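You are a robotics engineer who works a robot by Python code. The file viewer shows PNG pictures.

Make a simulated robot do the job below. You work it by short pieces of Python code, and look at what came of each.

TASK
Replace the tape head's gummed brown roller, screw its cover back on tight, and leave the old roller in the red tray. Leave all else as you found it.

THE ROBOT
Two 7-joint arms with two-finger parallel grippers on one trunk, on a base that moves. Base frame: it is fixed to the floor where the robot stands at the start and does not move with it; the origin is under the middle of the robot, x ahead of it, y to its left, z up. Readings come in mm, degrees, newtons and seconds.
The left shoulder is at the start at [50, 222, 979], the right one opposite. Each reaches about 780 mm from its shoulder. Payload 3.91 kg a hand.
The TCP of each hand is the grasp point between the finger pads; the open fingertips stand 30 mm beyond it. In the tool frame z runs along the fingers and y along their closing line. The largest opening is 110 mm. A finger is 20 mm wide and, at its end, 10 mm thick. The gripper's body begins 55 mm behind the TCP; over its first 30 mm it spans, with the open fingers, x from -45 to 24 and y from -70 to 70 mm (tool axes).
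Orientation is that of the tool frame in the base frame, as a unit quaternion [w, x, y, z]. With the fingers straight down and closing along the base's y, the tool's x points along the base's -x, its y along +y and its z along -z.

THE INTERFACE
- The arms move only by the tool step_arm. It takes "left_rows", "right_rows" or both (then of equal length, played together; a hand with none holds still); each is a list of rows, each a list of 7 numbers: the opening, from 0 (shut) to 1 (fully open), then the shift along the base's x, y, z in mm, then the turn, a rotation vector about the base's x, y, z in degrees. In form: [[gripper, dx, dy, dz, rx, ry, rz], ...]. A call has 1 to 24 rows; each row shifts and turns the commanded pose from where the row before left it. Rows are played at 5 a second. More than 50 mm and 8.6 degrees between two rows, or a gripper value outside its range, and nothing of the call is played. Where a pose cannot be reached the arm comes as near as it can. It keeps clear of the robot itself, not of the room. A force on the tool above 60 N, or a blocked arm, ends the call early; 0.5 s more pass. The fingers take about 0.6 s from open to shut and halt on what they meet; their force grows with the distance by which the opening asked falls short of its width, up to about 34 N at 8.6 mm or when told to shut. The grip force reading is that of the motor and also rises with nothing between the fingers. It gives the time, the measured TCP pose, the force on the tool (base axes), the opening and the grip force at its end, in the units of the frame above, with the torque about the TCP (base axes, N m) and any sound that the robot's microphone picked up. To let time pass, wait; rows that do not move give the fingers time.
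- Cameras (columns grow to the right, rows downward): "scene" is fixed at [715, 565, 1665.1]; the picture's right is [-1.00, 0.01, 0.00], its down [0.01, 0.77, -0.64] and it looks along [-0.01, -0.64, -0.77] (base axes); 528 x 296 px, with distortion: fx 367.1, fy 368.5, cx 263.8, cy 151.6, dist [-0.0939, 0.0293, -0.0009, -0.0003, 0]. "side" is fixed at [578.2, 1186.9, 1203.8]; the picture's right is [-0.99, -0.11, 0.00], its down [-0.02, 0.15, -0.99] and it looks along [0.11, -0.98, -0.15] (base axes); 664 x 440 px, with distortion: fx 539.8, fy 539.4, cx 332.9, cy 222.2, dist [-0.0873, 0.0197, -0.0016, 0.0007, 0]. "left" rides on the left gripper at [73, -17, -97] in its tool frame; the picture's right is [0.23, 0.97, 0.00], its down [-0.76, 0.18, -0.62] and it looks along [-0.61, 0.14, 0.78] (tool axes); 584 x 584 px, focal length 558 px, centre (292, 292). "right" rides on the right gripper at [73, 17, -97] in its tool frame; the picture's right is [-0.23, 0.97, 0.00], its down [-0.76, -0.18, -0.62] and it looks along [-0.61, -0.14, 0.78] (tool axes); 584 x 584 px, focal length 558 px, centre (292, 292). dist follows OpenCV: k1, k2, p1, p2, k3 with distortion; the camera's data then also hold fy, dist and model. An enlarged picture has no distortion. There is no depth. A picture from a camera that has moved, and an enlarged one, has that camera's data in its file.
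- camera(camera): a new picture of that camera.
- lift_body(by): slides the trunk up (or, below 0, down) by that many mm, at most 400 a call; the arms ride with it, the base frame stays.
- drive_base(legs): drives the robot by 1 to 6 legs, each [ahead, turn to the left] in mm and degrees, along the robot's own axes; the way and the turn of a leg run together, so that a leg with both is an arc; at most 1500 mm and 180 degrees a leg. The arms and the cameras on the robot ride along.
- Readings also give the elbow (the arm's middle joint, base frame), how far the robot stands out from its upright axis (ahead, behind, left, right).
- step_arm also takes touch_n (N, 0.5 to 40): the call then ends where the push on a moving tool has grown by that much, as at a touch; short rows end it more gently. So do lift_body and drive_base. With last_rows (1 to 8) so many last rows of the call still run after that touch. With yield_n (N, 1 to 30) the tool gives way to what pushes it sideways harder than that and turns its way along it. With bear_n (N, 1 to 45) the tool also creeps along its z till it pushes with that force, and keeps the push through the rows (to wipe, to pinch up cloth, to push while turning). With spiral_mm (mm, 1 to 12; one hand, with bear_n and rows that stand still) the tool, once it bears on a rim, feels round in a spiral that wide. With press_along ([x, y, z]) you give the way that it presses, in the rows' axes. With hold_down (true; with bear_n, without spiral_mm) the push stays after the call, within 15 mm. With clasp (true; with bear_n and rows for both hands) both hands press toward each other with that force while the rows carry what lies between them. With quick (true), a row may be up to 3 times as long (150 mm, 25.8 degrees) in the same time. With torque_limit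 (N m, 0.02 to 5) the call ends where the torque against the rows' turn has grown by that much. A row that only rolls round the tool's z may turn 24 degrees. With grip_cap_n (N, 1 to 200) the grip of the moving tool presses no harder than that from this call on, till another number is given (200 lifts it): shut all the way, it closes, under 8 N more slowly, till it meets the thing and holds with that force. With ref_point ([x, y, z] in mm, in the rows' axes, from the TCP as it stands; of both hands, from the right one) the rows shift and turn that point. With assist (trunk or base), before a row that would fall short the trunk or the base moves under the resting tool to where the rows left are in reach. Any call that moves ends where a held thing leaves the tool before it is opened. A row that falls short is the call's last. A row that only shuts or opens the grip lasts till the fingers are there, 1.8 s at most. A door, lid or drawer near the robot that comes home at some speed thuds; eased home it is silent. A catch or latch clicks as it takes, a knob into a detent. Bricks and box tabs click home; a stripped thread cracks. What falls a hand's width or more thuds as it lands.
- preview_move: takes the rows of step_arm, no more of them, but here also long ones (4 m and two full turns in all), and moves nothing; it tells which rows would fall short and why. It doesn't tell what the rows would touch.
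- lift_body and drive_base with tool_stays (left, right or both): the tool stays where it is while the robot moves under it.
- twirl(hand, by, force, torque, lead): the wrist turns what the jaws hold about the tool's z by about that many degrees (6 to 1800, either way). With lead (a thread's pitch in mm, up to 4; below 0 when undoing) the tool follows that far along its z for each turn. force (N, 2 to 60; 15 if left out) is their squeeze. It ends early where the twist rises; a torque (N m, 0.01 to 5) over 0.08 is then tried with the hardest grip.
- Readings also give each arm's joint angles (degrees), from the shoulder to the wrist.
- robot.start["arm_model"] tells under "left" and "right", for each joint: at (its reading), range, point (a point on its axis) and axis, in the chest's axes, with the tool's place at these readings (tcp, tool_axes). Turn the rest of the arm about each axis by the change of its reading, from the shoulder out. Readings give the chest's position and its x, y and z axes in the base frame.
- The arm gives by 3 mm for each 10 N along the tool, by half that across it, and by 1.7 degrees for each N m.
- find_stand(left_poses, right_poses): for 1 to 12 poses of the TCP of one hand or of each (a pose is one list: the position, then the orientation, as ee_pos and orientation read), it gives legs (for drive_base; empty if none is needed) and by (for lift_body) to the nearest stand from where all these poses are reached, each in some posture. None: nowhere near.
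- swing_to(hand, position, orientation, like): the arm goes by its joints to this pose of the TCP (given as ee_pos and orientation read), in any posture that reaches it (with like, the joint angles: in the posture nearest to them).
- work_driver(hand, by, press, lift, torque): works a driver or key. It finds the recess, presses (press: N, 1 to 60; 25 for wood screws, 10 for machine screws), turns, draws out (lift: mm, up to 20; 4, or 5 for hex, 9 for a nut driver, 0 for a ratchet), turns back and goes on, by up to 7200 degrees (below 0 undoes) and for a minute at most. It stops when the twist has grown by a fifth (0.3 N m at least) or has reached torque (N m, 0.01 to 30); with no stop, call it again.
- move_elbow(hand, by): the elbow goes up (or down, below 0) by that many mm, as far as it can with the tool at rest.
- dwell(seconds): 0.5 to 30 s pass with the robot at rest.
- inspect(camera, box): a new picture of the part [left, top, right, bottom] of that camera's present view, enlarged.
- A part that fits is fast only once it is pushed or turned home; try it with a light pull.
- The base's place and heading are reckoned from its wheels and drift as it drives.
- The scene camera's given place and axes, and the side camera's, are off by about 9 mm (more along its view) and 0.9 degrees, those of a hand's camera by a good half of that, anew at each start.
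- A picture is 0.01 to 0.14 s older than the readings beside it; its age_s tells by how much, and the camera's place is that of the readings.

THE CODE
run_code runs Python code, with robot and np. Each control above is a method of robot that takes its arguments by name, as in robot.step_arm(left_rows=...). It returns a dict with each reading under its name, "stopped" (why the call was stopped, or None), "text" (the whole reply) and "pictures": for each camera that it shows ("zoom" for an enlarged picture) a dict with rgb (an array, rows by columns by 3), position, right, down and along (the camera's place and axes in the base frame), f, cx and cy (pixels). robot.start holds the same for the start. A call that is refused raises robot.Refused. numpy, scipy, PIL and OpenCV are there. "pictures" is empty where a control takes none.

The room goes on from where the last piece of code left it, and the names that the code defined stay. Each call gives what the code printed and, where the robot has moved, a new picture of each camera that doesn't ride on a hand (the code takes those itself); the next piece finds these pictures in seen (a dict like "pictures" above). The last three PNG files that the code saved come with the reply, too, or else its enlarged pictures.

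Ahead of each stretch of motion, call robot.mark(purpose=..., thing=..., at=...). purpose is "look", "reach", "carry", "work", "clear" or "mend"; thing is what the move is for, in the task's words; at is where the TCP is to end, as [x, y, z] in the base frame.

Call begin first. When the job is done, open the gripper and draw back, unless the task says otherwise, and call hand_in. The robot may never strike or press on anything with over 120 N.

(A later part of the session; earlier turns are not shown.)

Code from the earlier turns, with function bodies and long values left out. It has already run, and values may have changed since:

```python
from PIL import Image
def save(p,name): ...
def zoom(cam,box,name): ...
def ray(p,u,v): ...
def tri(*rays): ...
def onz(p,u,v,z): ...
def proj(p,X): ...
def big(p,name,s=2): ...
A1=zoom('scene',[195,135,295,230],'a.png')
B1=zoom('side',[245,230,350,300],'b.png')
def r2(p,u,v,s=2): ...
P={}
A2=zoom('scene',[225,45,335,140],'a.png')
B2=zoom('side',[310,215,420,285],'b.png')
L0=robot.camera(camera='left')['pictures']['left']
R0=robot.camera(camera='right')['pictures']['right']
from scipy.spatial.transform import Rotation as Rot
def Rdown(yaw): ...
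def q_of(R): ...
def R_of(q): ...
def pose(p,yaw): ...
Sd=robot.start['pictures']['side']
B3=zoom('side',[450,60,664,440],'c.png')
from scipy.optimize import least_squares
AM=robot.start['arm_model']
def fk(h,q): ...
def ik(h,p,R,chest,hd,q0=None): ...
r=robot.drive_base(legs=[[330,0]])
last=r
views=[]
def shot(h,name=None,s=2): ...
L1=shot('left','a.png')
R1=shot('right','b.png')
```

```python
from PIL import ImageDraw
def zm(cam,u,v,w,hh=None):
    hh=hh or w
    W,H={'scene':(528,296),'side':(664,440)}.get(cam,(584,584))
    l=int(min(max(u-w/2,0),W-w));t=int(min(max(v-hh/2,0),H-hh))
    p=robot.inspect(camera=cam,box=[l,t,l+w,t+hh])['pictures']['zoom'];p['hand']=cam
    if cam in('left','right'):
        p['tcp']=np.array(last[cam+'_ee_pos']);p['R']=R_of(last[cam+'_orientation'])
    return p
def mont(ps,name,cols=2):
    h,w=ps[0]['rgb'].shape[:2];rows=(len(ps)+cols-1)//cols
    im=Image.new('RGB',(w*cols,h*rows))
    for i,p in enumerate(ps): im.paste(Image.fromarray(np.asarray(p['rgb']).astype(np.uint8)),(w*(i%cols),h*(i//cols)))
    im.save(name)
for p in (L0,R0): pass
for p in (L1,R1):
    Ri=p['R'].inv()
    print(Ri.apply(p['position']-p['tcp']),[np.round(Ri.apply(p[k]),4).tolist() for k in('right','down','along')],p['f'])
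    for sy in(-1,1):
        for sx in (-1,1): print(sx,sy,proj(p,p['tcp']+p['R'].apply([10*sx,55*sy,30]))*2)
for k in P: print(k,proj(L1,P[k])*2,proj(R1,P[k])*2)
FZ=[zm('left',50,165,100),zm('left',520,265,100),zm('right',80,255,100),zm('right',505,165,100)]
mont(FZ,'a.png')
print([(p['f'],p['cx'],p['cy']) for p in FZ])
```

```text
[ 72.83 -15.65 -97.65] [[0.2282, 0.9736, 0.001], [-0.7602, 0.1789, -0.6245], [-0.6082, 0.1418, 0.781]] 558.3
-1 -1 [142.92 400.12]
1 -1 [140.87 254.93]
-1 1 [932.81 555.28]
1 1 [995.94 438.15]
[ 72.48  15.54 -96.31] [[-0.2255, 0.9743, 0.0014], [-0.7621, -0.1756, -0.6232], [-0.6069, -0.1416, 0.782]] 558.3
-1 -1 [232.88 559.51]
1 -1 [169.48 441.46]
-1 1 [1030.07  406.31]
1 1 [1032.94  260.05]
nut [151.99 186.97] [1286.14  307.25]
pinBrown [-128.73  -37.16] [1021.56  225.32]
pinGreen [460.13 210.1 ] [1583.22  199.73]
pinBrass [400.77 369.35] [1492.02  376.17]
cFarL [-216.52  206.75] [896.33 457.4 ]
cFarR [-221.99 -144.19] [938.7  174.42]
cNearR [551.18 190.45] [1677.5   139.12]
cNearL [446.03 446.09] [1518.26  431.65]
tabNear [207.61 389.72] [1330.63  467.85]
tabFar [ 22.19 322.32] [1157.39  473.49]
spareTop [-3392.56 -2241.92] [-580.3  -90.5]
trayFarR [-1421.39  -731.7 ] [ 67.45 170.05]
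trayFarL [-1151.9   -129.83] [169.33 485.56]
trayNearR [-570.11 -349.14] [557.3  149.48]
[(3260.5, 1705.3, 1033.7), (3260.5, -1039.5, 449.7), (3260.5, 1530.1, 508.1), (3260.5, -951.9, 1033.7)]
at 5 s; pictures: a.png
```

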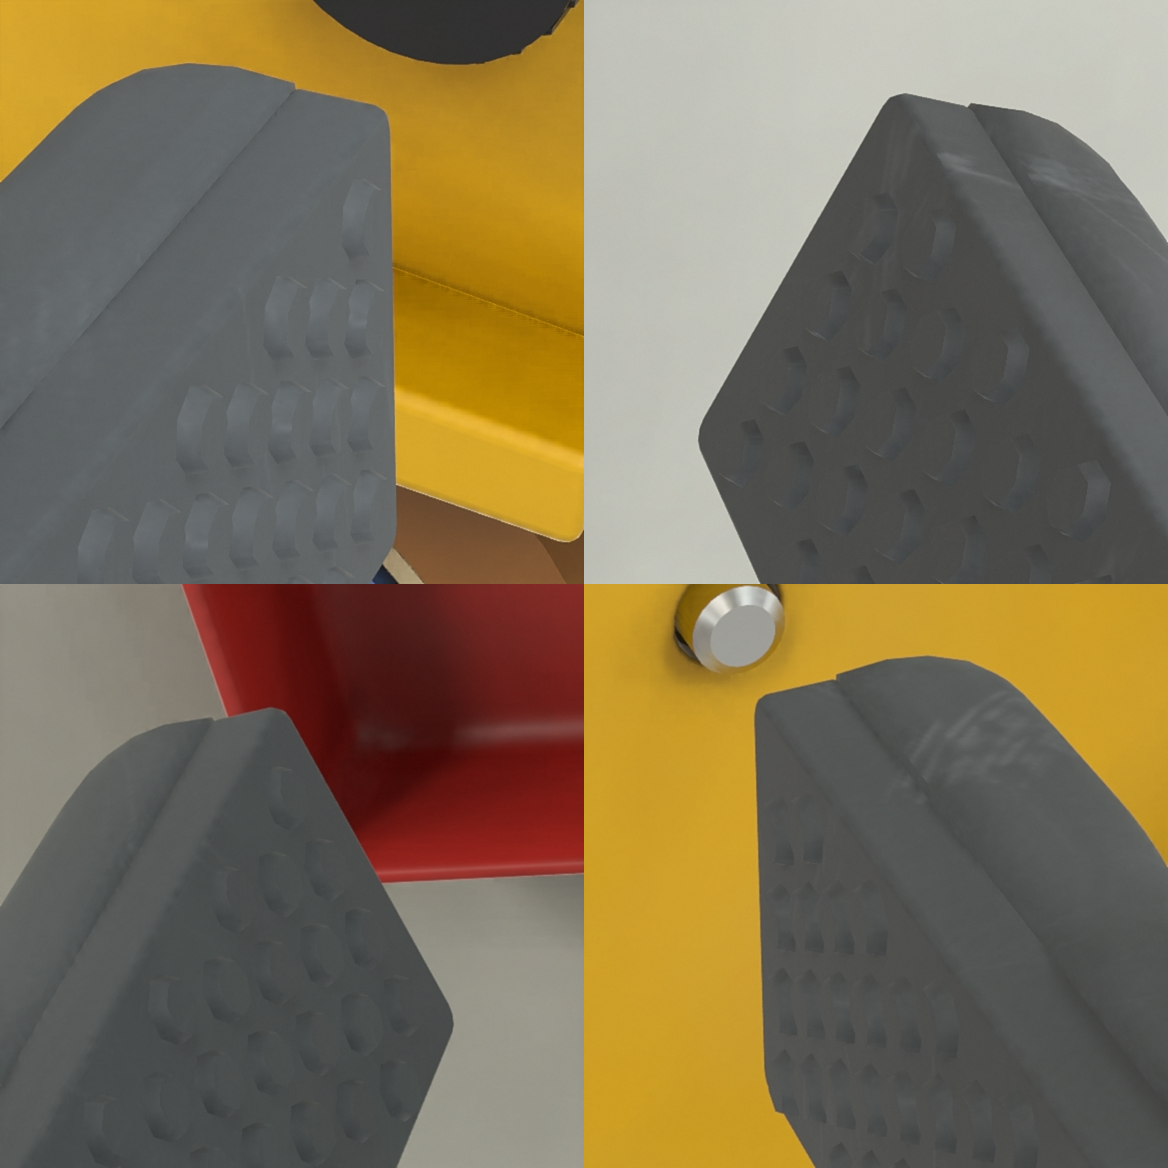

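```python
r=robot.camera(camera='right');print(r.keys(),r['text'],r['pictures']['right']['position'],R1['position'])
ZL1=[zm('left',75,100,100),zm('left',265,100,120),zm('left',210,225,110),zm('left',100,190,100)]
mont(ZL1,'a.png')
ZR1=[zm('right',430,100,140),zm('right',400,250,100)]
mont(ZR1,'b.png')
ZS=[zm('scene',215,240,100,56),zm('scene',235,155,100,56)]
mont(ZS,'c.png',1)
Image.open('c.png').resize((1056,1184),Image.LANCZOS).save('c.png')
```

```text
dict_keys(['stopped', 'text', 'taken', 'pictures']) taken [ 563.3 -124.4 1291. ] [ 563.3 -124.4 1291. ]
at 5 s; pictures: a.png, b.png, c.png
```

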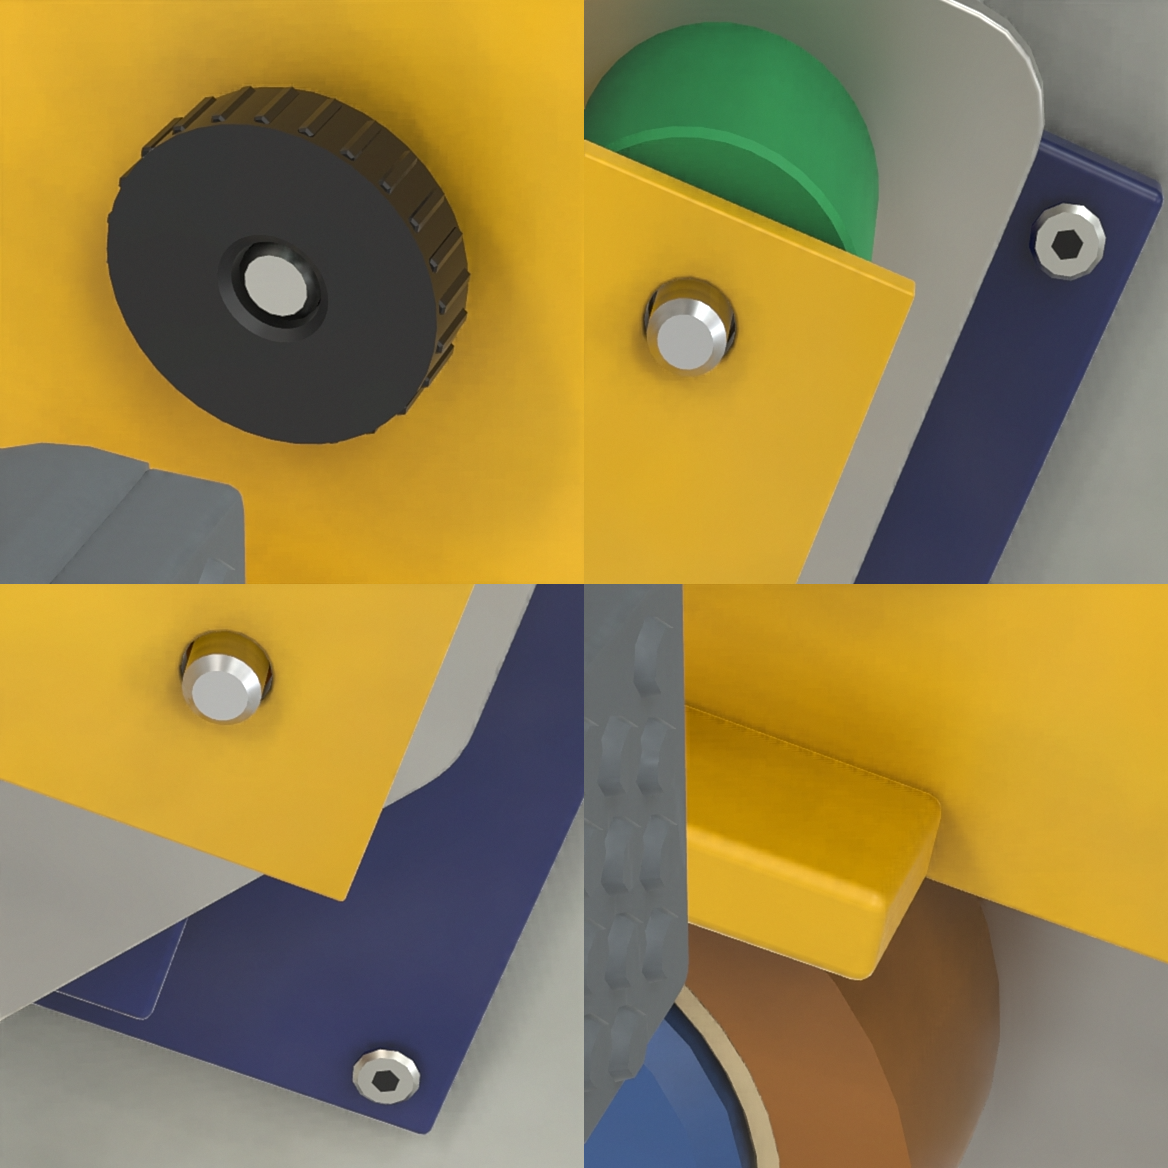

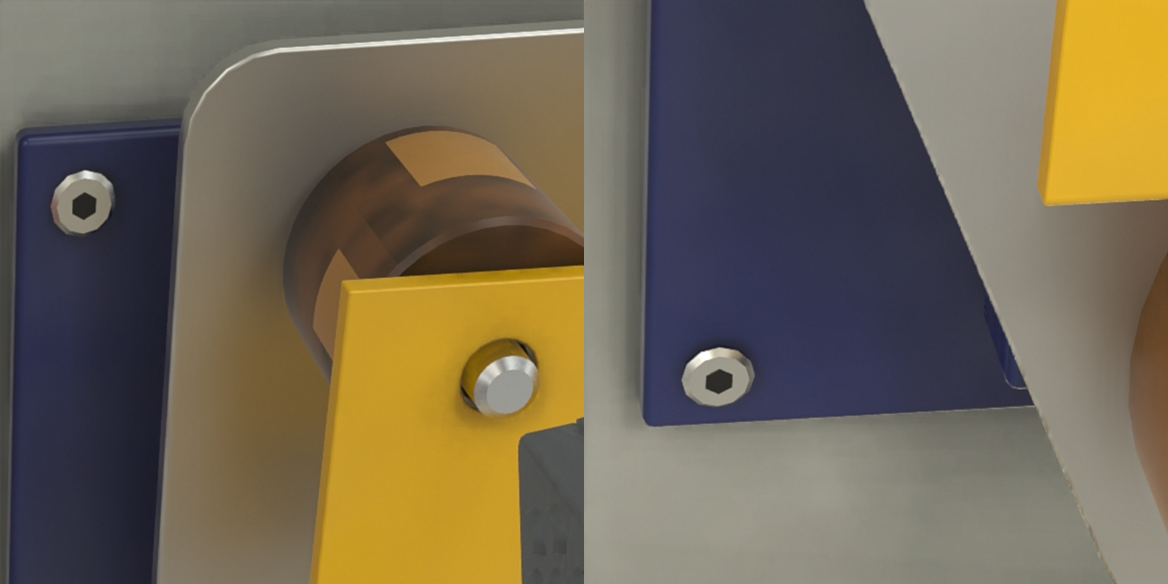

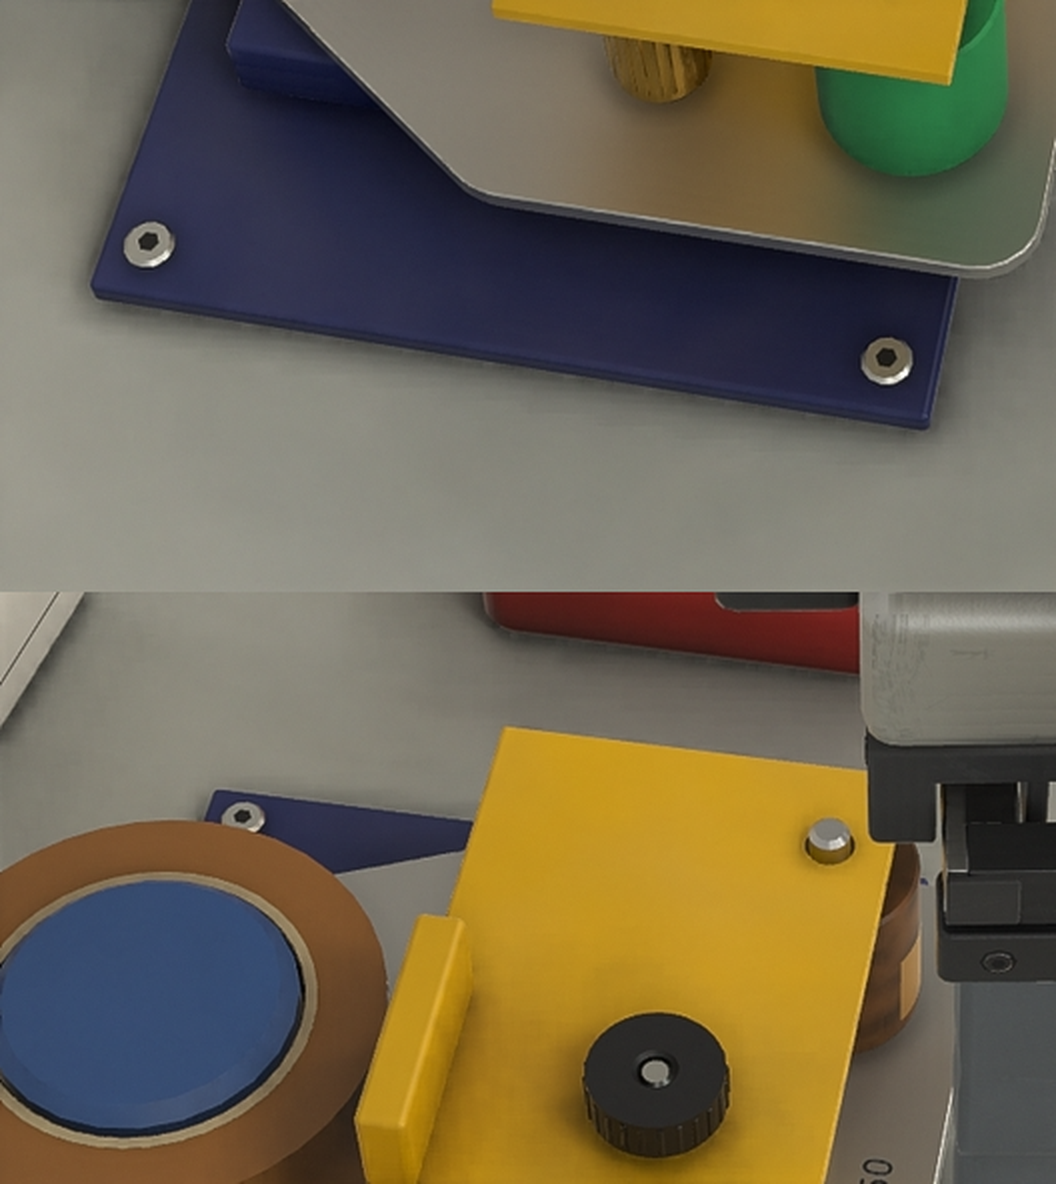

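```python
OBS=[];TOBS=[]
def ob(p,name,u,v,s=1,sig=1.5): OBS.append((p,name,(u+.5)/s,(v+.5)/s,sig))
def tob(p,X,u,v,sig=6): TOBS.append((p,np.array(X,float),u+.5,v+.5,sig))
for p in (A1,A2): p['hand']='scene'
for p in (B1,B2): p['hand']='side'
for k,(a,b) in {'nutTop':((541,232),(745,227)),'pinBrown':((644,91),(1025,209)),'pinGreen':((564,449),(715,412)),'pinBrass':((403,425),(370,386)),
'cFarL':((452,29),(633,189)),'cFarR':((690,58),(1139,220)),'cNearR':((594,523),(750,492)),'cNearL':((317,483),(159,446)),
'tabNear':((378,263),(382,196)),'tabFar':((416,141),(507,135))}.items():
    sg=2.5 if k.startswith('tab') else 1
    ob(A1,k,*a,s=2,sig=sg*.7);ob(B1,k,*b,s=2,sig=sg)
ob(A2,'spareTop',749,75,2,.7);ob(B2,'spareTop',1101,261,2,1)
for k,(a,b,c) in {'trayFarR':((551,267),(622,408),(64,208)),'trayFarL':((295,240),(100,375),None),'trayNearR':((499,508),(432,562),(532,184))}.items():
    ob(A2,k,*a,s=2,sig=2);ob(B2,k,*b,s=2,sig=5)
    if c: ob(R1,k,*c,s=2,sig=2)
ob(ZL1[0],'nutTop',273,288);ob(ZL1[0],'stud',276,285)
ob(ZL1[1],'pinGreen',686-584,342);ob(ZL1[1],'cNearR',914-584,295);ob(ZL1[1],'sNR',1067-584,244)
ob(ZL1[2],'pinBrass',219,695-584);ob(ZL1[2],'cNearL',345,901-584);ob(ZL1[2],'sNL',385,1081-584)
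ob(ZR1[0],'sFR',84,206);ob(ZR1[0],'cFarR',347,292);ob(ZR1[0],'pinBrown',509,391)
ob(ZR1[1],'sFL',719-584,381);ob(ZR1[1],'cFarL',1045-584,205)
ob(ZS[0],'sNL',148,242,2,.7);ob(ZS[0],'sNR',887,357,2,.7);ob(ZS[1],'sFL',242,816-592,2,.7);ob(ZS[1],'stud',655,1072-592,2,.7);ob(ZS[1],'pinBrown',829,831-592,2,.7)
tob(FZ[0],(10,-54.9,30),389,110);tob(FZ[0],(-10,-54.9,30),396,548);tob(FZ[1],(10,54.9,30),312,92);tob(FZ[1],(-10,54.9,30),112,436)
tob(FZ[2],(10,-54.9,30),283,121);tob(FZ[2],(-10,-54.9,30),456,438);tob(FZ[3],(10,54.9,30),170,113);tob(FZ[3],(-10,54.9,30),182,508)
def orth(M):
    U,_,V=np.linalg.svd(M);return U@V
NOM={'left':(np.array([72.8,-17,-97.]),orth(np.array([[0.2268,0.974,0],[-0.7611,0.1773,-0.6238],[-0.6076,0.1417,0.7815]]).T)),
     'right':(np.array([72.8,17,-97.]),orth(np.array([[-0.2268,0.974,0],[-0.7611,-0.1773,-0.6238],[-0.6076,-0.1417,0.7815]]).T))}
CAMS=['scene','side','left','right']
def vid(p): return (p['hand'],)+tuple(np.round(p['position'],1))
def rawpose(p):
    if '_raw' not in p:
        o=np.array(p['position'],float);M=orth(np.array([p['right'],p['down'],p['along']]).T)
        if p['hand'] in NOM and 'tcp' in p:
            o=.5*(o+p['tcp']+p['R'].apply(NOM[p['hand']][0]));M=orth(M+p['R'].as_matrix()@NOM[p['hand']][1])
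        p['_raw']=(o,M)
    return p['_raw']
CAL={c:np.zeros(6) for c in CAMS};VN={}
def campose(p,cal=None,vn=None):
    cal=CAL if cal is None else cal; vn=VN if vn is None else vn
    o,M=rawpose(p);c=cal[p['hand']]+vn.get(vid(p),0)
    return o+M@c[:3],M@Rot.from_rotvec(np.radians(c[3:])).as_matrix()
def toolpose(h,cal=None):
    c=(CAL if cal is None else cal)[h];o,M=NOM[h];return o+M@c[:3],M@Rot.from_rotvec(np.radians(c[3:])).as_matrix()
def pj(p,X,pose=None):
    o,M=pose or campose(p);q=(np.array(X,float)-o)@M
    return np.stack([p['cx']+p['f']*q[...,0]/q[...,2],p['cy']+p['f']*q[...,1]/q[...,2]],-1)
def cray(p,u,v,s=1,pose=None):
    o,M=pose or campose(p);d=M@np.array([((u+.5)/s-p['cx'])/p['f'],((v+.5)/s-p['cy'])/p['f'],1]);return o,d/np.linalg.norm(d)
def cz(p,u,v,z,s=1,pose=None):
    o,d=cray(p,u,v,s,pose);return o+d*(z-o[2])/d[2]
X={}
LEVEL=[['cFarL','cFarR','cNearL','cNearR'],['sNL','sNR','sFL','sFR'],['pinBrown','pinGreen','pinBrass']]
def BA(verbose=True):
    global CAL,VN,X
    names=sorted({o[1] for o in OBS});vs=sorted({vid(o[0]) for o in OBS if o[0]['hand'] in NOM})
    for n in names:
        if n not in X:
            rs=[cray(o[0],o[2],o[3]) for o in OBS if o[1]==n]
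            X[n]=tri(*rs)[0] if len(rs)>1 else rs[0][0]+rs[0][1]*(870-rs[0][0][2])/rs[0][1][2]
    x0=np.concatenate([CAL[c] for c in CAMS]+[VN.get(v,np.zeros(6)) for v in vs]+[X[n] for n in names])
    def un(x):
        cal={c:x[6*i:6*i+6] for i,c in enumerate(CAMS)};vn={v:x[24+6*i:30+6*i] for i,v in enumerate(vs)};k=24+6*len(vs)
        return cal,vn,{n:x[k+3*i:k+3*i+3] for i,n in enumerate(names)}
    def f(x):
        cal,vn,Y=un(x);res=[];cache={}
        for p,n,u,v,sg in OBS:
            if id(p) not in cache: cache[id(p)]=campose(p,cal,vn)
            res+=list((pj(p,Y[n],cache[id(p)])-(u,v))/sg)
        for p,Xt,u,v,sg in TOBS: res+=list((pj(p,Xt,toolpose(p['hand'],cal))-(u,v))/sg)
        for c in CAMS: res+=list(cal[c]/(np.array([3,3,4,.35,.35,.35]) if c in NOM else np.array([8,8,10,.7,.7,.7])))
        for v in vs: res+=list(vn[v]/np.array([.5,.5,.5,.08,.08,.08]))
        for g in LEVEL:
            zs=np.array([Y[n][2] for n in g]);res+=list((zs-zs.mean())/.15)
        res+=list((Y['nutTop'][:2]-Y['stud'][:2])/.1)
        return np.array(res)
    s=least_squares(f,x0,loss='soft_l1',f_scale=2,x_scale='jac');CAL,VN,X=un(s.x)
    sd=un(np.sqrt(np.diag(np.linalg.inv(s.jac.T@s.jac))))
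    if verbose:
        print('cost',s.cost,len(s.fun)-len(x0))
        for c in CAMS: print(c,CAL[c],sd[0][c])
        for n in names: print(n,X[n],sd[2][n])
        for i,o in enumerate(OBS+TOBS):
            e=s.fun[2*i:2*i+2]
            if np.abs(e).max()>2: print('res',i,o[0]['hand'],o[1],e)
BA()
```

```text
cost 17.540033452514486 68
scene [-2.32 -3.31 -3.15 -0.36 -0.9   0.1 ] [3.3  3.97 3.86 0.27 0.24 0.16]
side [ 5.2   2.35 -7.2  -0.13 -0.11 -0.23] [3.59 2.8  6.39 0.11 0.18 0.18]
left [-1.38 -3.03  9.36  0.07 -0.09 -0.13] [0.64 0.49 0.33 0.19 0.22 0.13]
right [ 2.95  1.49 -6.3   0.37  0.04  0.62] [0.84 0.63 0.41 0.22 0.27 0.15]
cFarL [805.42 -69.34 942.59] [1.55 1.33 2.02]
cFarR [705.09 -51.89 942.6 ] [1.12 1.17 2.02]
cNearL [843.93 148.09 942.62] [1.62 1.16 2.02]
cNearR [743.5  165.63 942.57] [1.13 1.05 2.02]
nutTop [763.68  49.91 960.68] [1.21 1.08 2.06]
pinBrass [813.29 127.8  948.73] [1.45 1.07 1.99]
pinBrown [724.13 -29.67 948.69] [1.16 1.18 1.98]
pinGreen [753.86 138.57 948.7 ] [1.17 1.   1.99]
sFL [ 886.07 -112.72  857.28] [2.25 1.9  2.81]
sFR [712.15 -81.88 857.27] [1.38 1.53 2.81]
sNL [934.75 160.36 857.27] [2.41 1.56 2.8 ]
sNR [760.32 191.18 857.26] [1.41 1.38 2.8 ]
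spareTop [ 542.99 -481.77  898.02] [2.04 4.99 2.69]
stud [763.69  49.91 959.81] [1.22 1.09 2.16]
tabFar [813.64  11.01 968.41] [1.72 2.51 2.27]
tabNear [824.07  69.21 968.61] [1.71 2.3  2.23]
trayFarL [ 790.57 -363.85  884.82] [2.74 6.73 4.25]
trayFarR [ 658.99 -336.57  886.63] [1.78 3.57 3.81]
trayNearR [ 690.4  -166.67  887.07] [1.7  2.18 3.16]
at 5 s; pictures: none, as the robot has not moved
```

```python
from scipy.interpolate import PchipInterpolator
from scipy.spatial.transform import Slerp
def cur(h): return np.array(last[h+'_ee_pos'],float),R_of(last[h+'_orientation'])
GR={'left':1.0,'right':1.0}
def rounded(pts,rad):
    pts=[np.array(p,float) for p in pts];out=[pts[0]]
    for i in range(1,len(pts)-1):
        a,b,c=pts[i-1:i+2];la=np.linalg.norm(b-a);lc=np.linalg.norm(c-b)
        ra=min(rad,la*(1 if i==1 else .5));rc=min(rad,lc*(1 if i==len(pts)-2 else .5))
        p0=b+(a-b)/la*ra;p2=b+(c-b)/lc*rc
        out+=[(1-t)**2*p0+2*t*(1-t)*b+t*t*p2 for t in np.linspace(0,1,12)]
    out.append(pts[-1]);return np.array(out)
def path(h,wps,R=None,g=None,n=None,rad=30,step=32,rspan=(0,1),gspan=(0,1)):
    p0,R0_=cur(h);pl=rounded([p0]+list(wps),rad)
    s=np.r_[0,np.cumsum(np.linalg.norm(np.diff(pl,axis=0),axis=1)+1e-9)]
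    rv=np.zeros(3) if R is None else np.degrees((R*R0_.inv()).as_rotvec())
    if n is None: n=int(min(24,max(2,np.ceil(s[-1]/step*1.35),np.ceil(np.linalg.norm(rv)/(rspan[1]-rspan[0])/8*1.35))))
    t=np.linspace(0,1,n+1);e=.35*t+.65*(3*t*t-2*t**3)
    Pp=np.stack([np.interp(e*s[-1],s,pl[:,k]) for k in range(3)],1)
    er=np.clip((e-rspan[0])/(rspan[1]-rspan[0]),0,1);eg=np.clip((e-gspan[0])/(gspan[1]-gspan[0]),0,1)
    g0=GR[h];g=g0 if g is None else g
    return [[float(g0+(g-g0)*eg[i+1])]+[float(a) for a in Pp[i+1]-Pp[i]]+[float(a) for a in rv*(er[i+1]-er[i])] for i in range(n)]
def show(r,hs=('left','right')):
    print('t',r['clock'],'stopped:',r['stopped'])
    for h in hs:
        if h+'_ee_pos' not in r: continue
        R=R_of(r[h+'_orientation']);e=(R*Rdown(0).inv()).as_euler('zyx',degrees=True)
        print(h,r[h+'_ee_pos'],'yaw,ty,tx',e,'F',r[h+'_force'],'M',r[h+'_moment'],'w',r[h+'_gripper_width'],'gf',r[h+'_gripper_force'],'q',r[h+'_joint angles'])
    std=('clock','left_','right_','trunk','robot x','stands','chest')
    for l in r['text'].splitlines():
        if not l.startswith(std) or 'mean' in l: print('  >',l)
def upd(r,hs=('left','right')):
    global last
    last={**last,**r};show(r,hs);return r
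def step(**k):
    r=robot.step_arm(**k);hs=[h for h in('left','right') if h+'_rows' in k]
    for h in hs: GR[h]=k[h+'_rows'][-1][0]
    return upd(r,hs)
lr=path('left',[[800,300,1080]],Rdown(80),g=40/110,n=14)
rr=path('right',[[735,5,1110],[763.7,49.9,1060],[763.7,49.9,1025]],Rdown(-45),g=56/110,n=14)
print(robot.preview_move(left_rows=lr,right_rows=rr)['text'])
print('tape roll top',tri(cray(A1,240,190,2),cray(B1,105,297,2)))
```

```text
every row is in reach
tape roll top (array([888.41,   9.62, 935.96]), [0.9258437308526317, 0.9258437308526906])
at 5 s; pictures: scene, side
```

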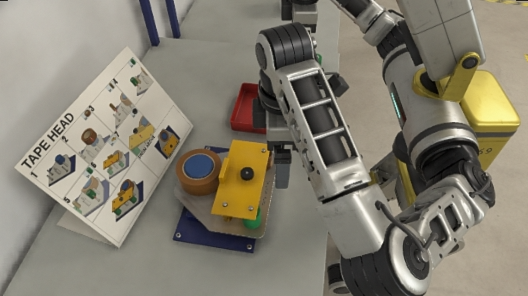

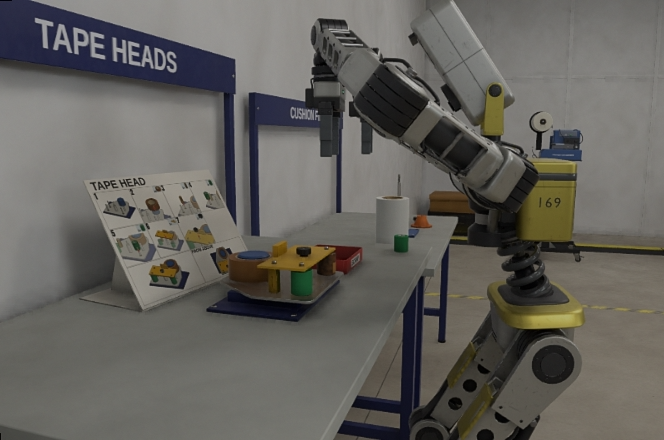

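```python
rr=path('right',[[735,5,1110],[763.7,49.9,1060],[763.7,49.9,1015]],Rdown(-45),g=48/110,n=14)
robot.mark(purpose='reach',thing="cover's thumb nut",at=[763.7,49.9,1015])
step(left_rows=lr,right_rows=rr)
R2=shot('right','a.png')
u=pj(R2,X['nutTop']);print(u*2)
Z=[zm('right',*u,200)]
w=last['right_gripper_width']/2
for sy in(-1,1):
    c=pj(R2,[0,sy*w,30],toolpose('right'));Z.append(zm('right',*c,120))
    print([pj(Z[-1],[sx*10,sy*w,30],toolpose('right')) for sx in(1,-1)])
print(pj(Z[0],X['nutTop']),pj(Z[0],X['stud']))
mont(Z,'b.png');ZR2=Z
for k in X: print(k,pj(R2,X[k])*2)
```

```text
t 8.4 stopped: None
left [801.8, 302.0, 1079.9] yaw,ty,tx [80.02 -0.24 -0.1 ] F [0.5, 0.3, -0.1] M [0.04, 0.0, -0.01] w 39.3 gf 0.1 q [122.7, 50.2, -111.6, 85.8, -70.2, 95.7, -67.5]
right [763.6, 51.3, 1015.6] yaw,ty,tx [-45.18   0.09  -0.21] F [-1.1, -0.3, -0.7] M [0.02, -0.03, 0.02] w 46.8 gf 0.0 q [109.7, 2.6, -101.4, 77.4, -68.4, 84.8, -62.9]
  > left joints allow a turn about the tool's z of: [100.0, -250.0]
  > right joints allow a turn about the tool's z of: [260.0, -110.0]
[562.39 346.05]
[array([233.22, 144.18]), array([350.63, 433.76])]
[array([265.91, 131.31]), array([322.92, 447.71])]
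[292.55 292.1 ] [292.72 288.4 ]
cFarL [459.04 792.47]
cFarR [ 48.16 568.14]
cNearL [1391.02   17.11]
cNearR [ 952.64 -674.41]
nutTop [562.39 346.05]
pinBrass [1149.97   38.66]
pinBrown [169.02 548.95]
pinGreen [ 873.25 -329.57]
sFL [633.27 754.83]
sFR [161.04 463.68]
sNL [1474.53  111.42]
sNR [1001.81 -655.17]
spareTop [-627.21 1083.48]
stud [562.51 343.52]
tabFar [690.12 663.24]
tabNear [955.27 454.21]
trayFarL [ 110.26 1083.29]
trayFarR [-232.98  960.04]
trayNearR [-37.05 701.24]
at 8 s; pictures: scene, side, a.png, b.png
```

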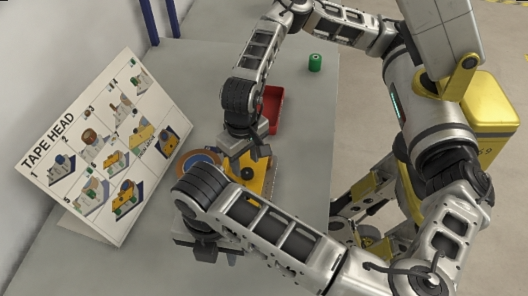

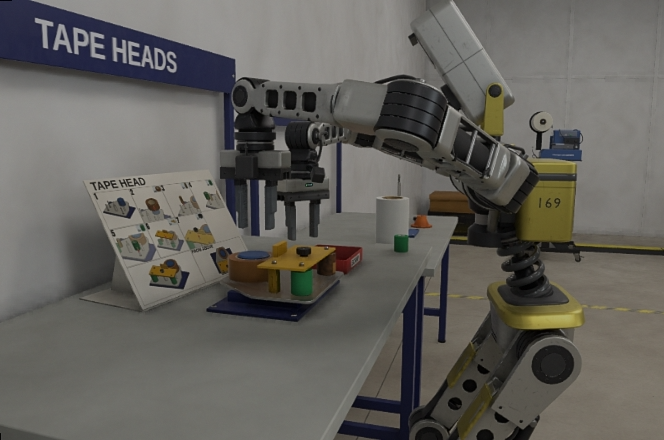

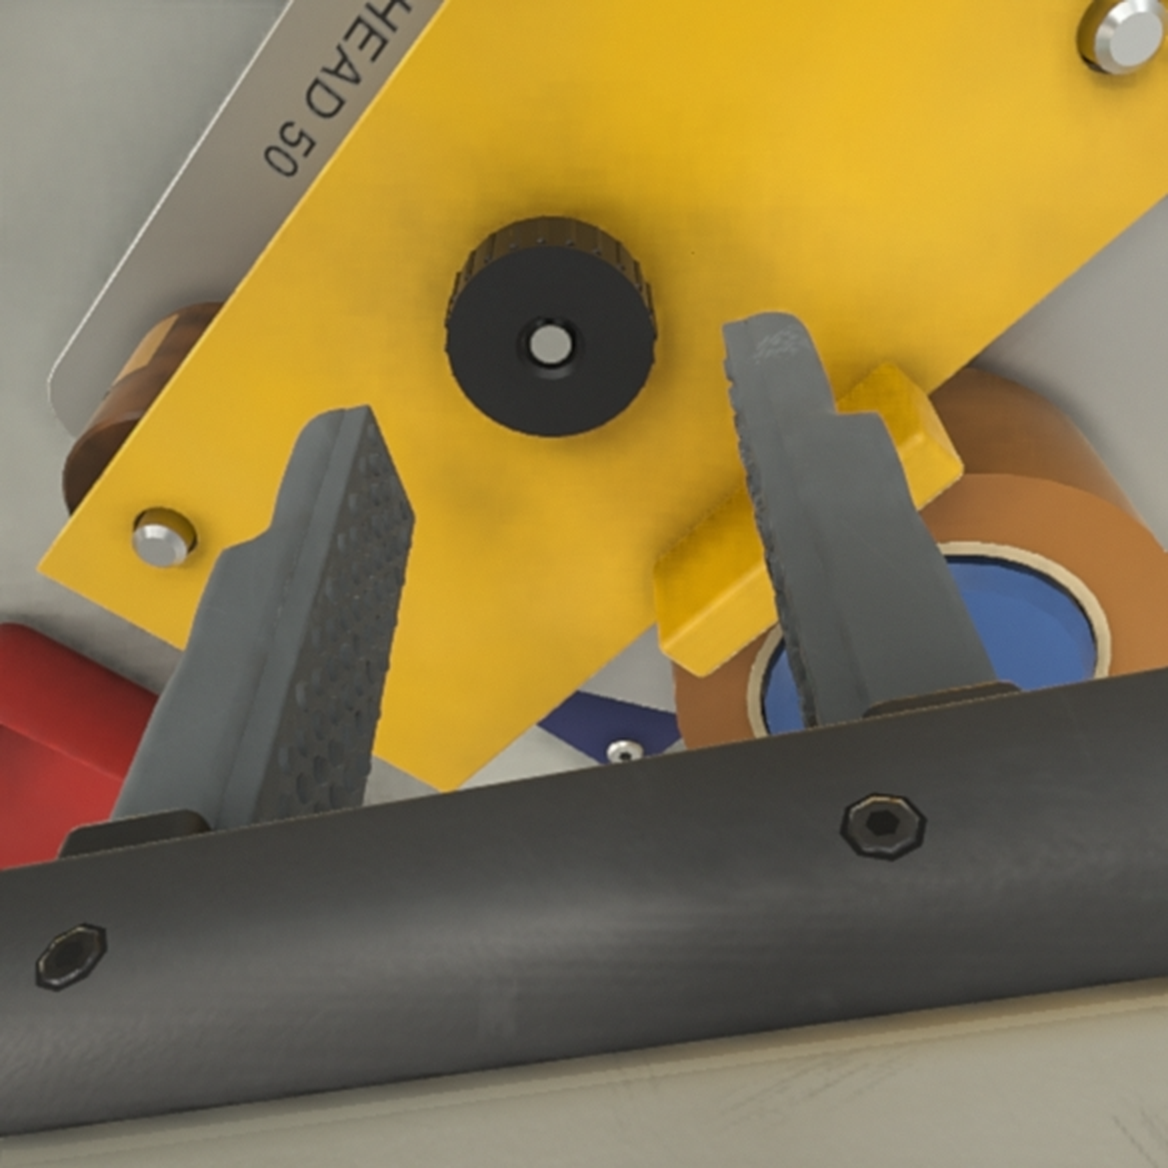

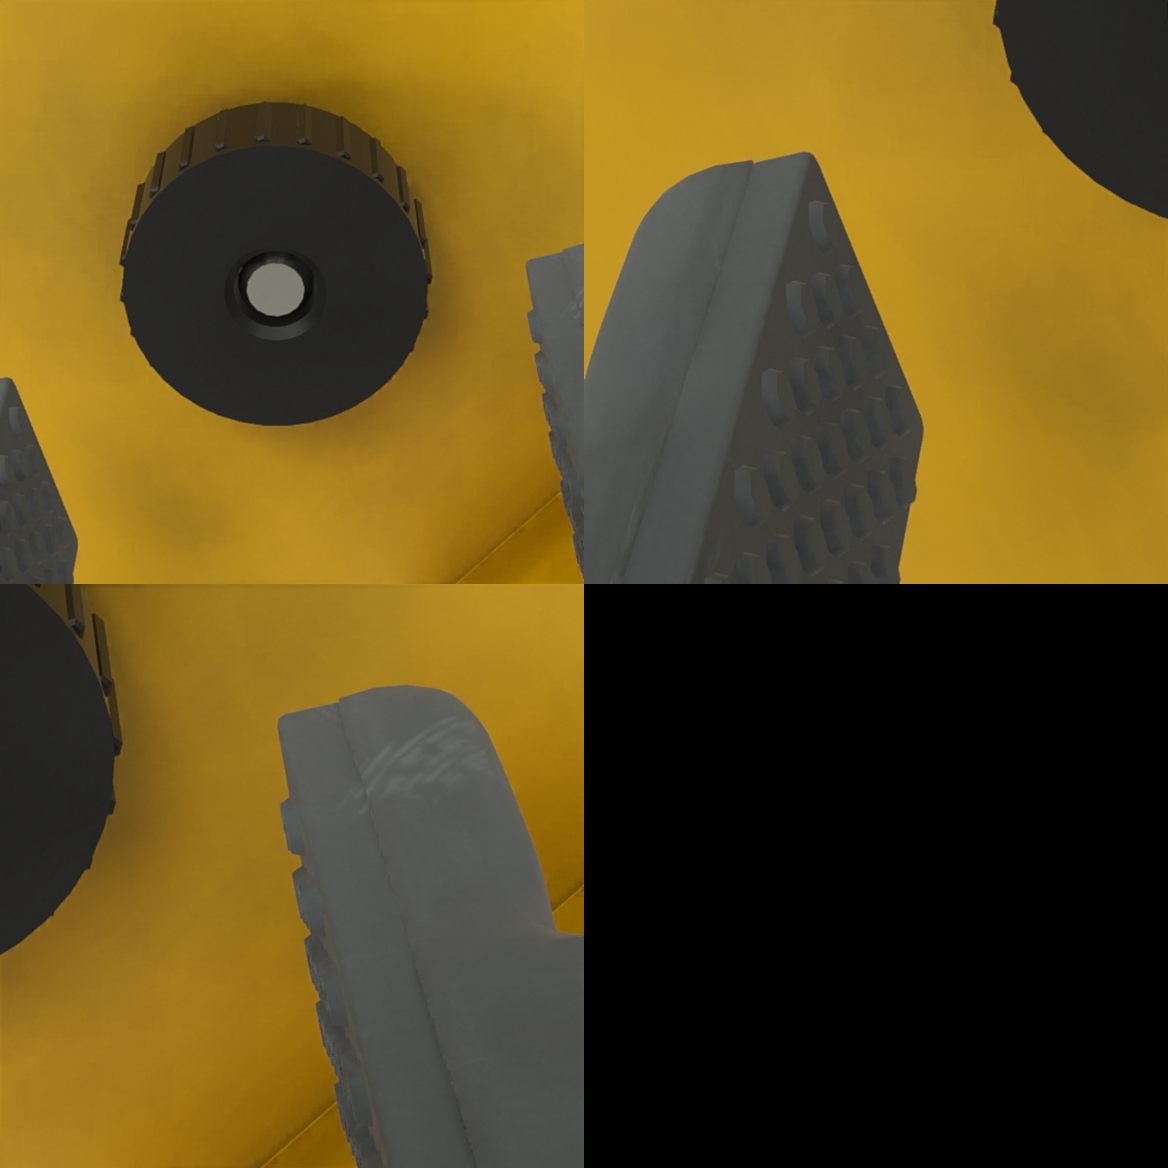

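```python
ob(ZR2[0],'stud',275,289.5);ob(ZR2[0],'nutTop',275,293)
for k,uv in {'pinBrass':(1133,39),'pinBrown':(156,544),'cFarR':(37,570),'sFL':(626,751)}.items(): ob(R2,k,*uv,s=2,sig=.7)
tob(ZR2[1],(10,-23.4,30),227,150);tob(ZR2[1],(-10,-23.4,30),341,427);tob(ZR2[2],(10,23.4,30),277,133)
FG=np.zeros(3)
def BA(verbose=True):
    global CAL,VN,X,FG
    names=sorted({o[1] for o in OBS});vs=sorted({vid(o[0]) for o in OBS if o[0]['hand'] in NOM})
    for n in names:
        if n not in X:
            rs=[cray(o[0],o[2],o[3]) for o in OBS if o[1]==n]
            X[n]=tri(*rs)[0] if len(rs)>1 else rs[0][0]+rs[0][1]*(870-rs[0][0][2])/rs[0][1][2]
    x0=np.concatenate([CAL[c] for c in CAMS]+[VN.get(v,np.zeros(6)) for v in vs]+[X[n] for n in names]+[FG])
    def un(x):
        cal={c:x[6*i:6*i+6] for i,c in enumerate(CAMS)};vn={v:x[24+6*i:30+6*i] for i,v in enumerate(vs)};k=24+6*len(vs)
        return cal,vn,{n:x[k+3*i:k+3*i+3] for i,n in enumerate(names)},x[-3:]
    def f(x):
        cal,vn,Y,fg=un(x);res=[];cache={}
        for p,n,u,v,sg in OBS:
            if id(p) not in cache: cache[id(p)]=campose(p,cal,vn)
            res+=list((pj(p,Y[n],cache[id(p)])-(u,v))/sg)
        for p,Xt,u,v,sg in TOBS: res+=list((pj(p,Xt+np.sign(Xt)*fg,toolpose(p['hand'],cal))-(u,v))/sg)
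        for c in CAMS: res+=list(cal[c]/(np.array([3,3,5,.35,.35,.35]) if c in NOM else np.array([8,8,10,.7,.7,.7])))
        for v in vs: res+=list(vn[v]/np.array([.5,.5,.5,.08,.08,.08]))
        for g in LEVEL:
            zs=np.array([Y[n][2] for n in g]);res+=list((zs-zs.mean())/.15)
        res+=list((Y['nutTop'][:2]-Y['stud'][:2])/.1)+list(fg/np.array([.5,.7,.7]))
        return np.array(res)
    s=least_squares(f,x0,loss='soft_l1',f_scale=2,x_scale='jac');CAL,VN,X,FG=un(s.x)
    sd=un(np.sqrt(np.diag(np.linalg.inv(s.jac.T@s.jac))))
    if verbose:
        print('cost',s.cost,len(s.fun)-len(x0),'FG',FG,sd[3])
        for c in CAMS: print(c,CAL[c],sd[0][c])
        for v in vs: print(v[0],VN[v])
        for n in names: print(n,X[n],sd[2][n])
        for i,o in enumerate(OBS+TOBS):
            e=s.fun[2*i:2*i+2]
            if np.abs(e).max()>2: print('res',i,o[0]['hand'],o[1],e)
BA()
def intool(p,Xw):
    o,M=campose(p);ot,Mt=toolpose(p['hand']);return ot+Mt@(M.T@(np.array(Xw)-o))
def toworld(p,Xt):
    o,M=campose(p);ot,Mt=toolpose(p['hand']);return o+M@(Mt.T@(np.array(Xt,float)-ot))
print('nut in tool',intool(R2,X['nutTop']),'tcp',toworld(R2,[0,0,0]))
B4=zm('side',300,240,111,74);big(B4,'a.png')
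for sy in(-1,1):
    for sx in(-1,1): print(sx,sy,2*pj(B4,toworld(R2,[sx*10,sy*23.8,30])))
print(2*pj(B4,X['nutTop']))
```

```text
cost 18.12918181445894 86 FG [-0.21  0.78  0.04] [0.11 0.3  0.68]
scene [-2.78 -7.72 -2.74 -0.57 -0.75  0.07] [2.7  3.32 2.94 0.22 0.18 0.13]
side [ 5.49  0.16 -4.41 -0.14 -0.04 -0.23] [3.18 2.67 4.54 0.11 0.15 0.17]
left [-1.54 -2.47  7.63  0.2  -0.04 -0.09] [0.52 0.6  0.94 0.16 0.18 0.11]
right [ 2.59  2.17 -8.26  0.5   0.17  0.66] [0.55 0.64 1.09 0.18 0.18 0.12]
left [-0.18  0.03  0.06  0.01 -0.01 -0.04]
right [ 0.01 -0.26 -0.05  0.08 -0.01  0.  ]
right [ 0.17  0.05 -0.11 -0.03  0.02  0.03]
cFarL [803.07 -68.54 944.78] [0.78 0.93 1.37]
cFarR [703.17 -51.3  944.83] [0.64 0.88 1.35]
cNearL [841.8  147.87 944.81] [0.83 0.65 1.37]
cNearR [741.72 165.36 944.77] [0.65 0.58 1.36]
nutTop [761.89  49.91 962.77] [0.62 0.59 1.38]
pinBrass [811.24 127.62 950.85] [0.73 0.59 1.36]
pinBrown [721.98 -28.92 950.81] [0.63 0.84 1.35]
pinGreen [752.07 138.36 950.84] [0.64 0.56 1.36]
sFL [ 883.41 -111.5   859.11] [1.06 1.26 1.83]
sFR [710.06 -80.86 859.1 ] [0.79 1.1  1.84]
sNL [932.43 160.15 859.09] [1.23 0.9  1.83]
sNR [758.43 190.93 859.1 ] [0.78 0.77 1.83]
spareTop [ 541.09 -477.39  900.64] [1.67 4.41 2.  ]
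stud [761.9   49.91 961.9 ] [0.62 0.59 1.41]
tabFar [811.47  11.34 970.49] [1.12 2.33 1.79]
tabNear [821.96  69.22 970.68] [1.11 2.1  1.74]
trayFarL [ 787.67 -360.11  887.51] [2.16 6.35 3.82]
trayFarR [ 656.91 -334.87  888.66] [1.5  2.69 2.93]
trayNearR [ 688.29 -165.54  889.2 ] [1.37 1.82 2.44]
nut in tool [ 1.1  -1.4  53.37] tcp [ 763.71   50.28 1016.14]
-1 -1 [778.64 389.24]
1 -1 [842.24 405.11]
-1 1 [567.21 418.7 ]
1 1 [629.58 435.37]
[716.   536.55]
at 8 s; pictures: a.png
```

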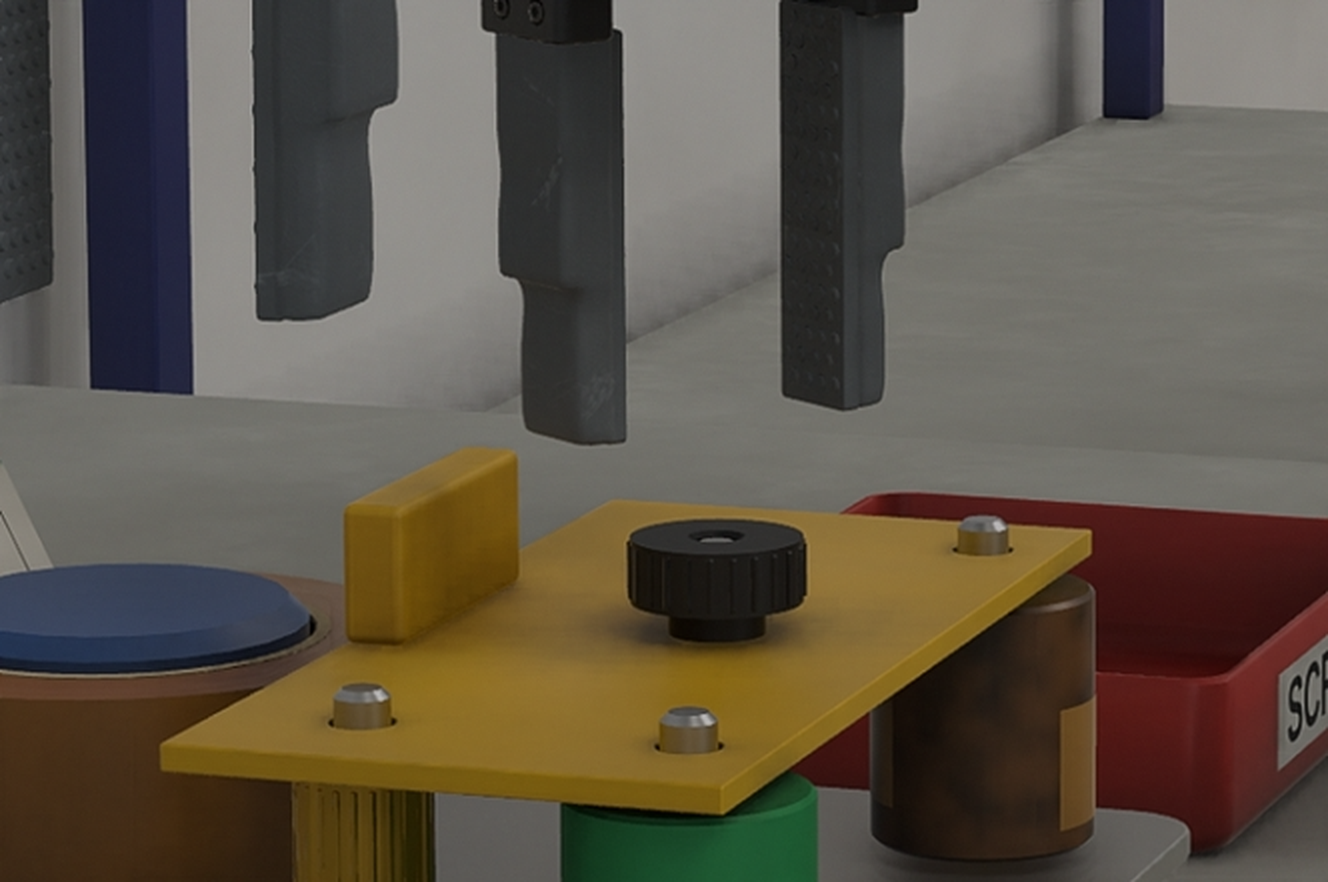

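```python
def rel(h,d,R=None,g=None,n=None,**k): return path(h,[cur(h)[0]+np.array(d,float)],R,g,n,**k)
robot.mark(purpose='reach',thing="cover's thumb nut",at=[761.8,50.3,980])
step(right_rows=rel('right',[-1.9,0,-35.8],g=42/110,n=4))
R3=shot('right','a.png')
u=pj(R3,X['nutTop']);Z=zm('right',*u,240);save(Z,'b.png');print(pj(Z,X['stud']),intool(R3,X['nutTop']));ZR3=Z
B5=zm('side',303,245,111,74);big(B5,'c.png')
for sy in(-1,1):
    for sx in(-1,1): print(sx,sy,2*pj(B5,toworld(R3,[sx*10,sy*(last['right_gripper_width']/2+.8),30])))
```

```text
t 9.9 stopped: None
right [761.2, 49.6, 978.1] yaw,ty,tx [-45.18   0.13  -0.32] F [0.3, -0.4, 0.8] M [0.03, 0.02, 0.0] w 41.0 gf 0.1 q [106.3, 2.9, -103.7, 79.6, -71.3, 81.1, -61.5]
  > right joints allow a turn about the tool's z of: [260.0, -110.0]
[293.72 289.16] [ 0.26  1.43 15.96]
-1 -1 [747.88 525.29]
1 -1 [811.3  543.52]
-1 1 [560.25 556.4 ]
1 1 [622.61 575.45]
at 10 s; pictures: scene, side, a.png, b.png, c.png
```

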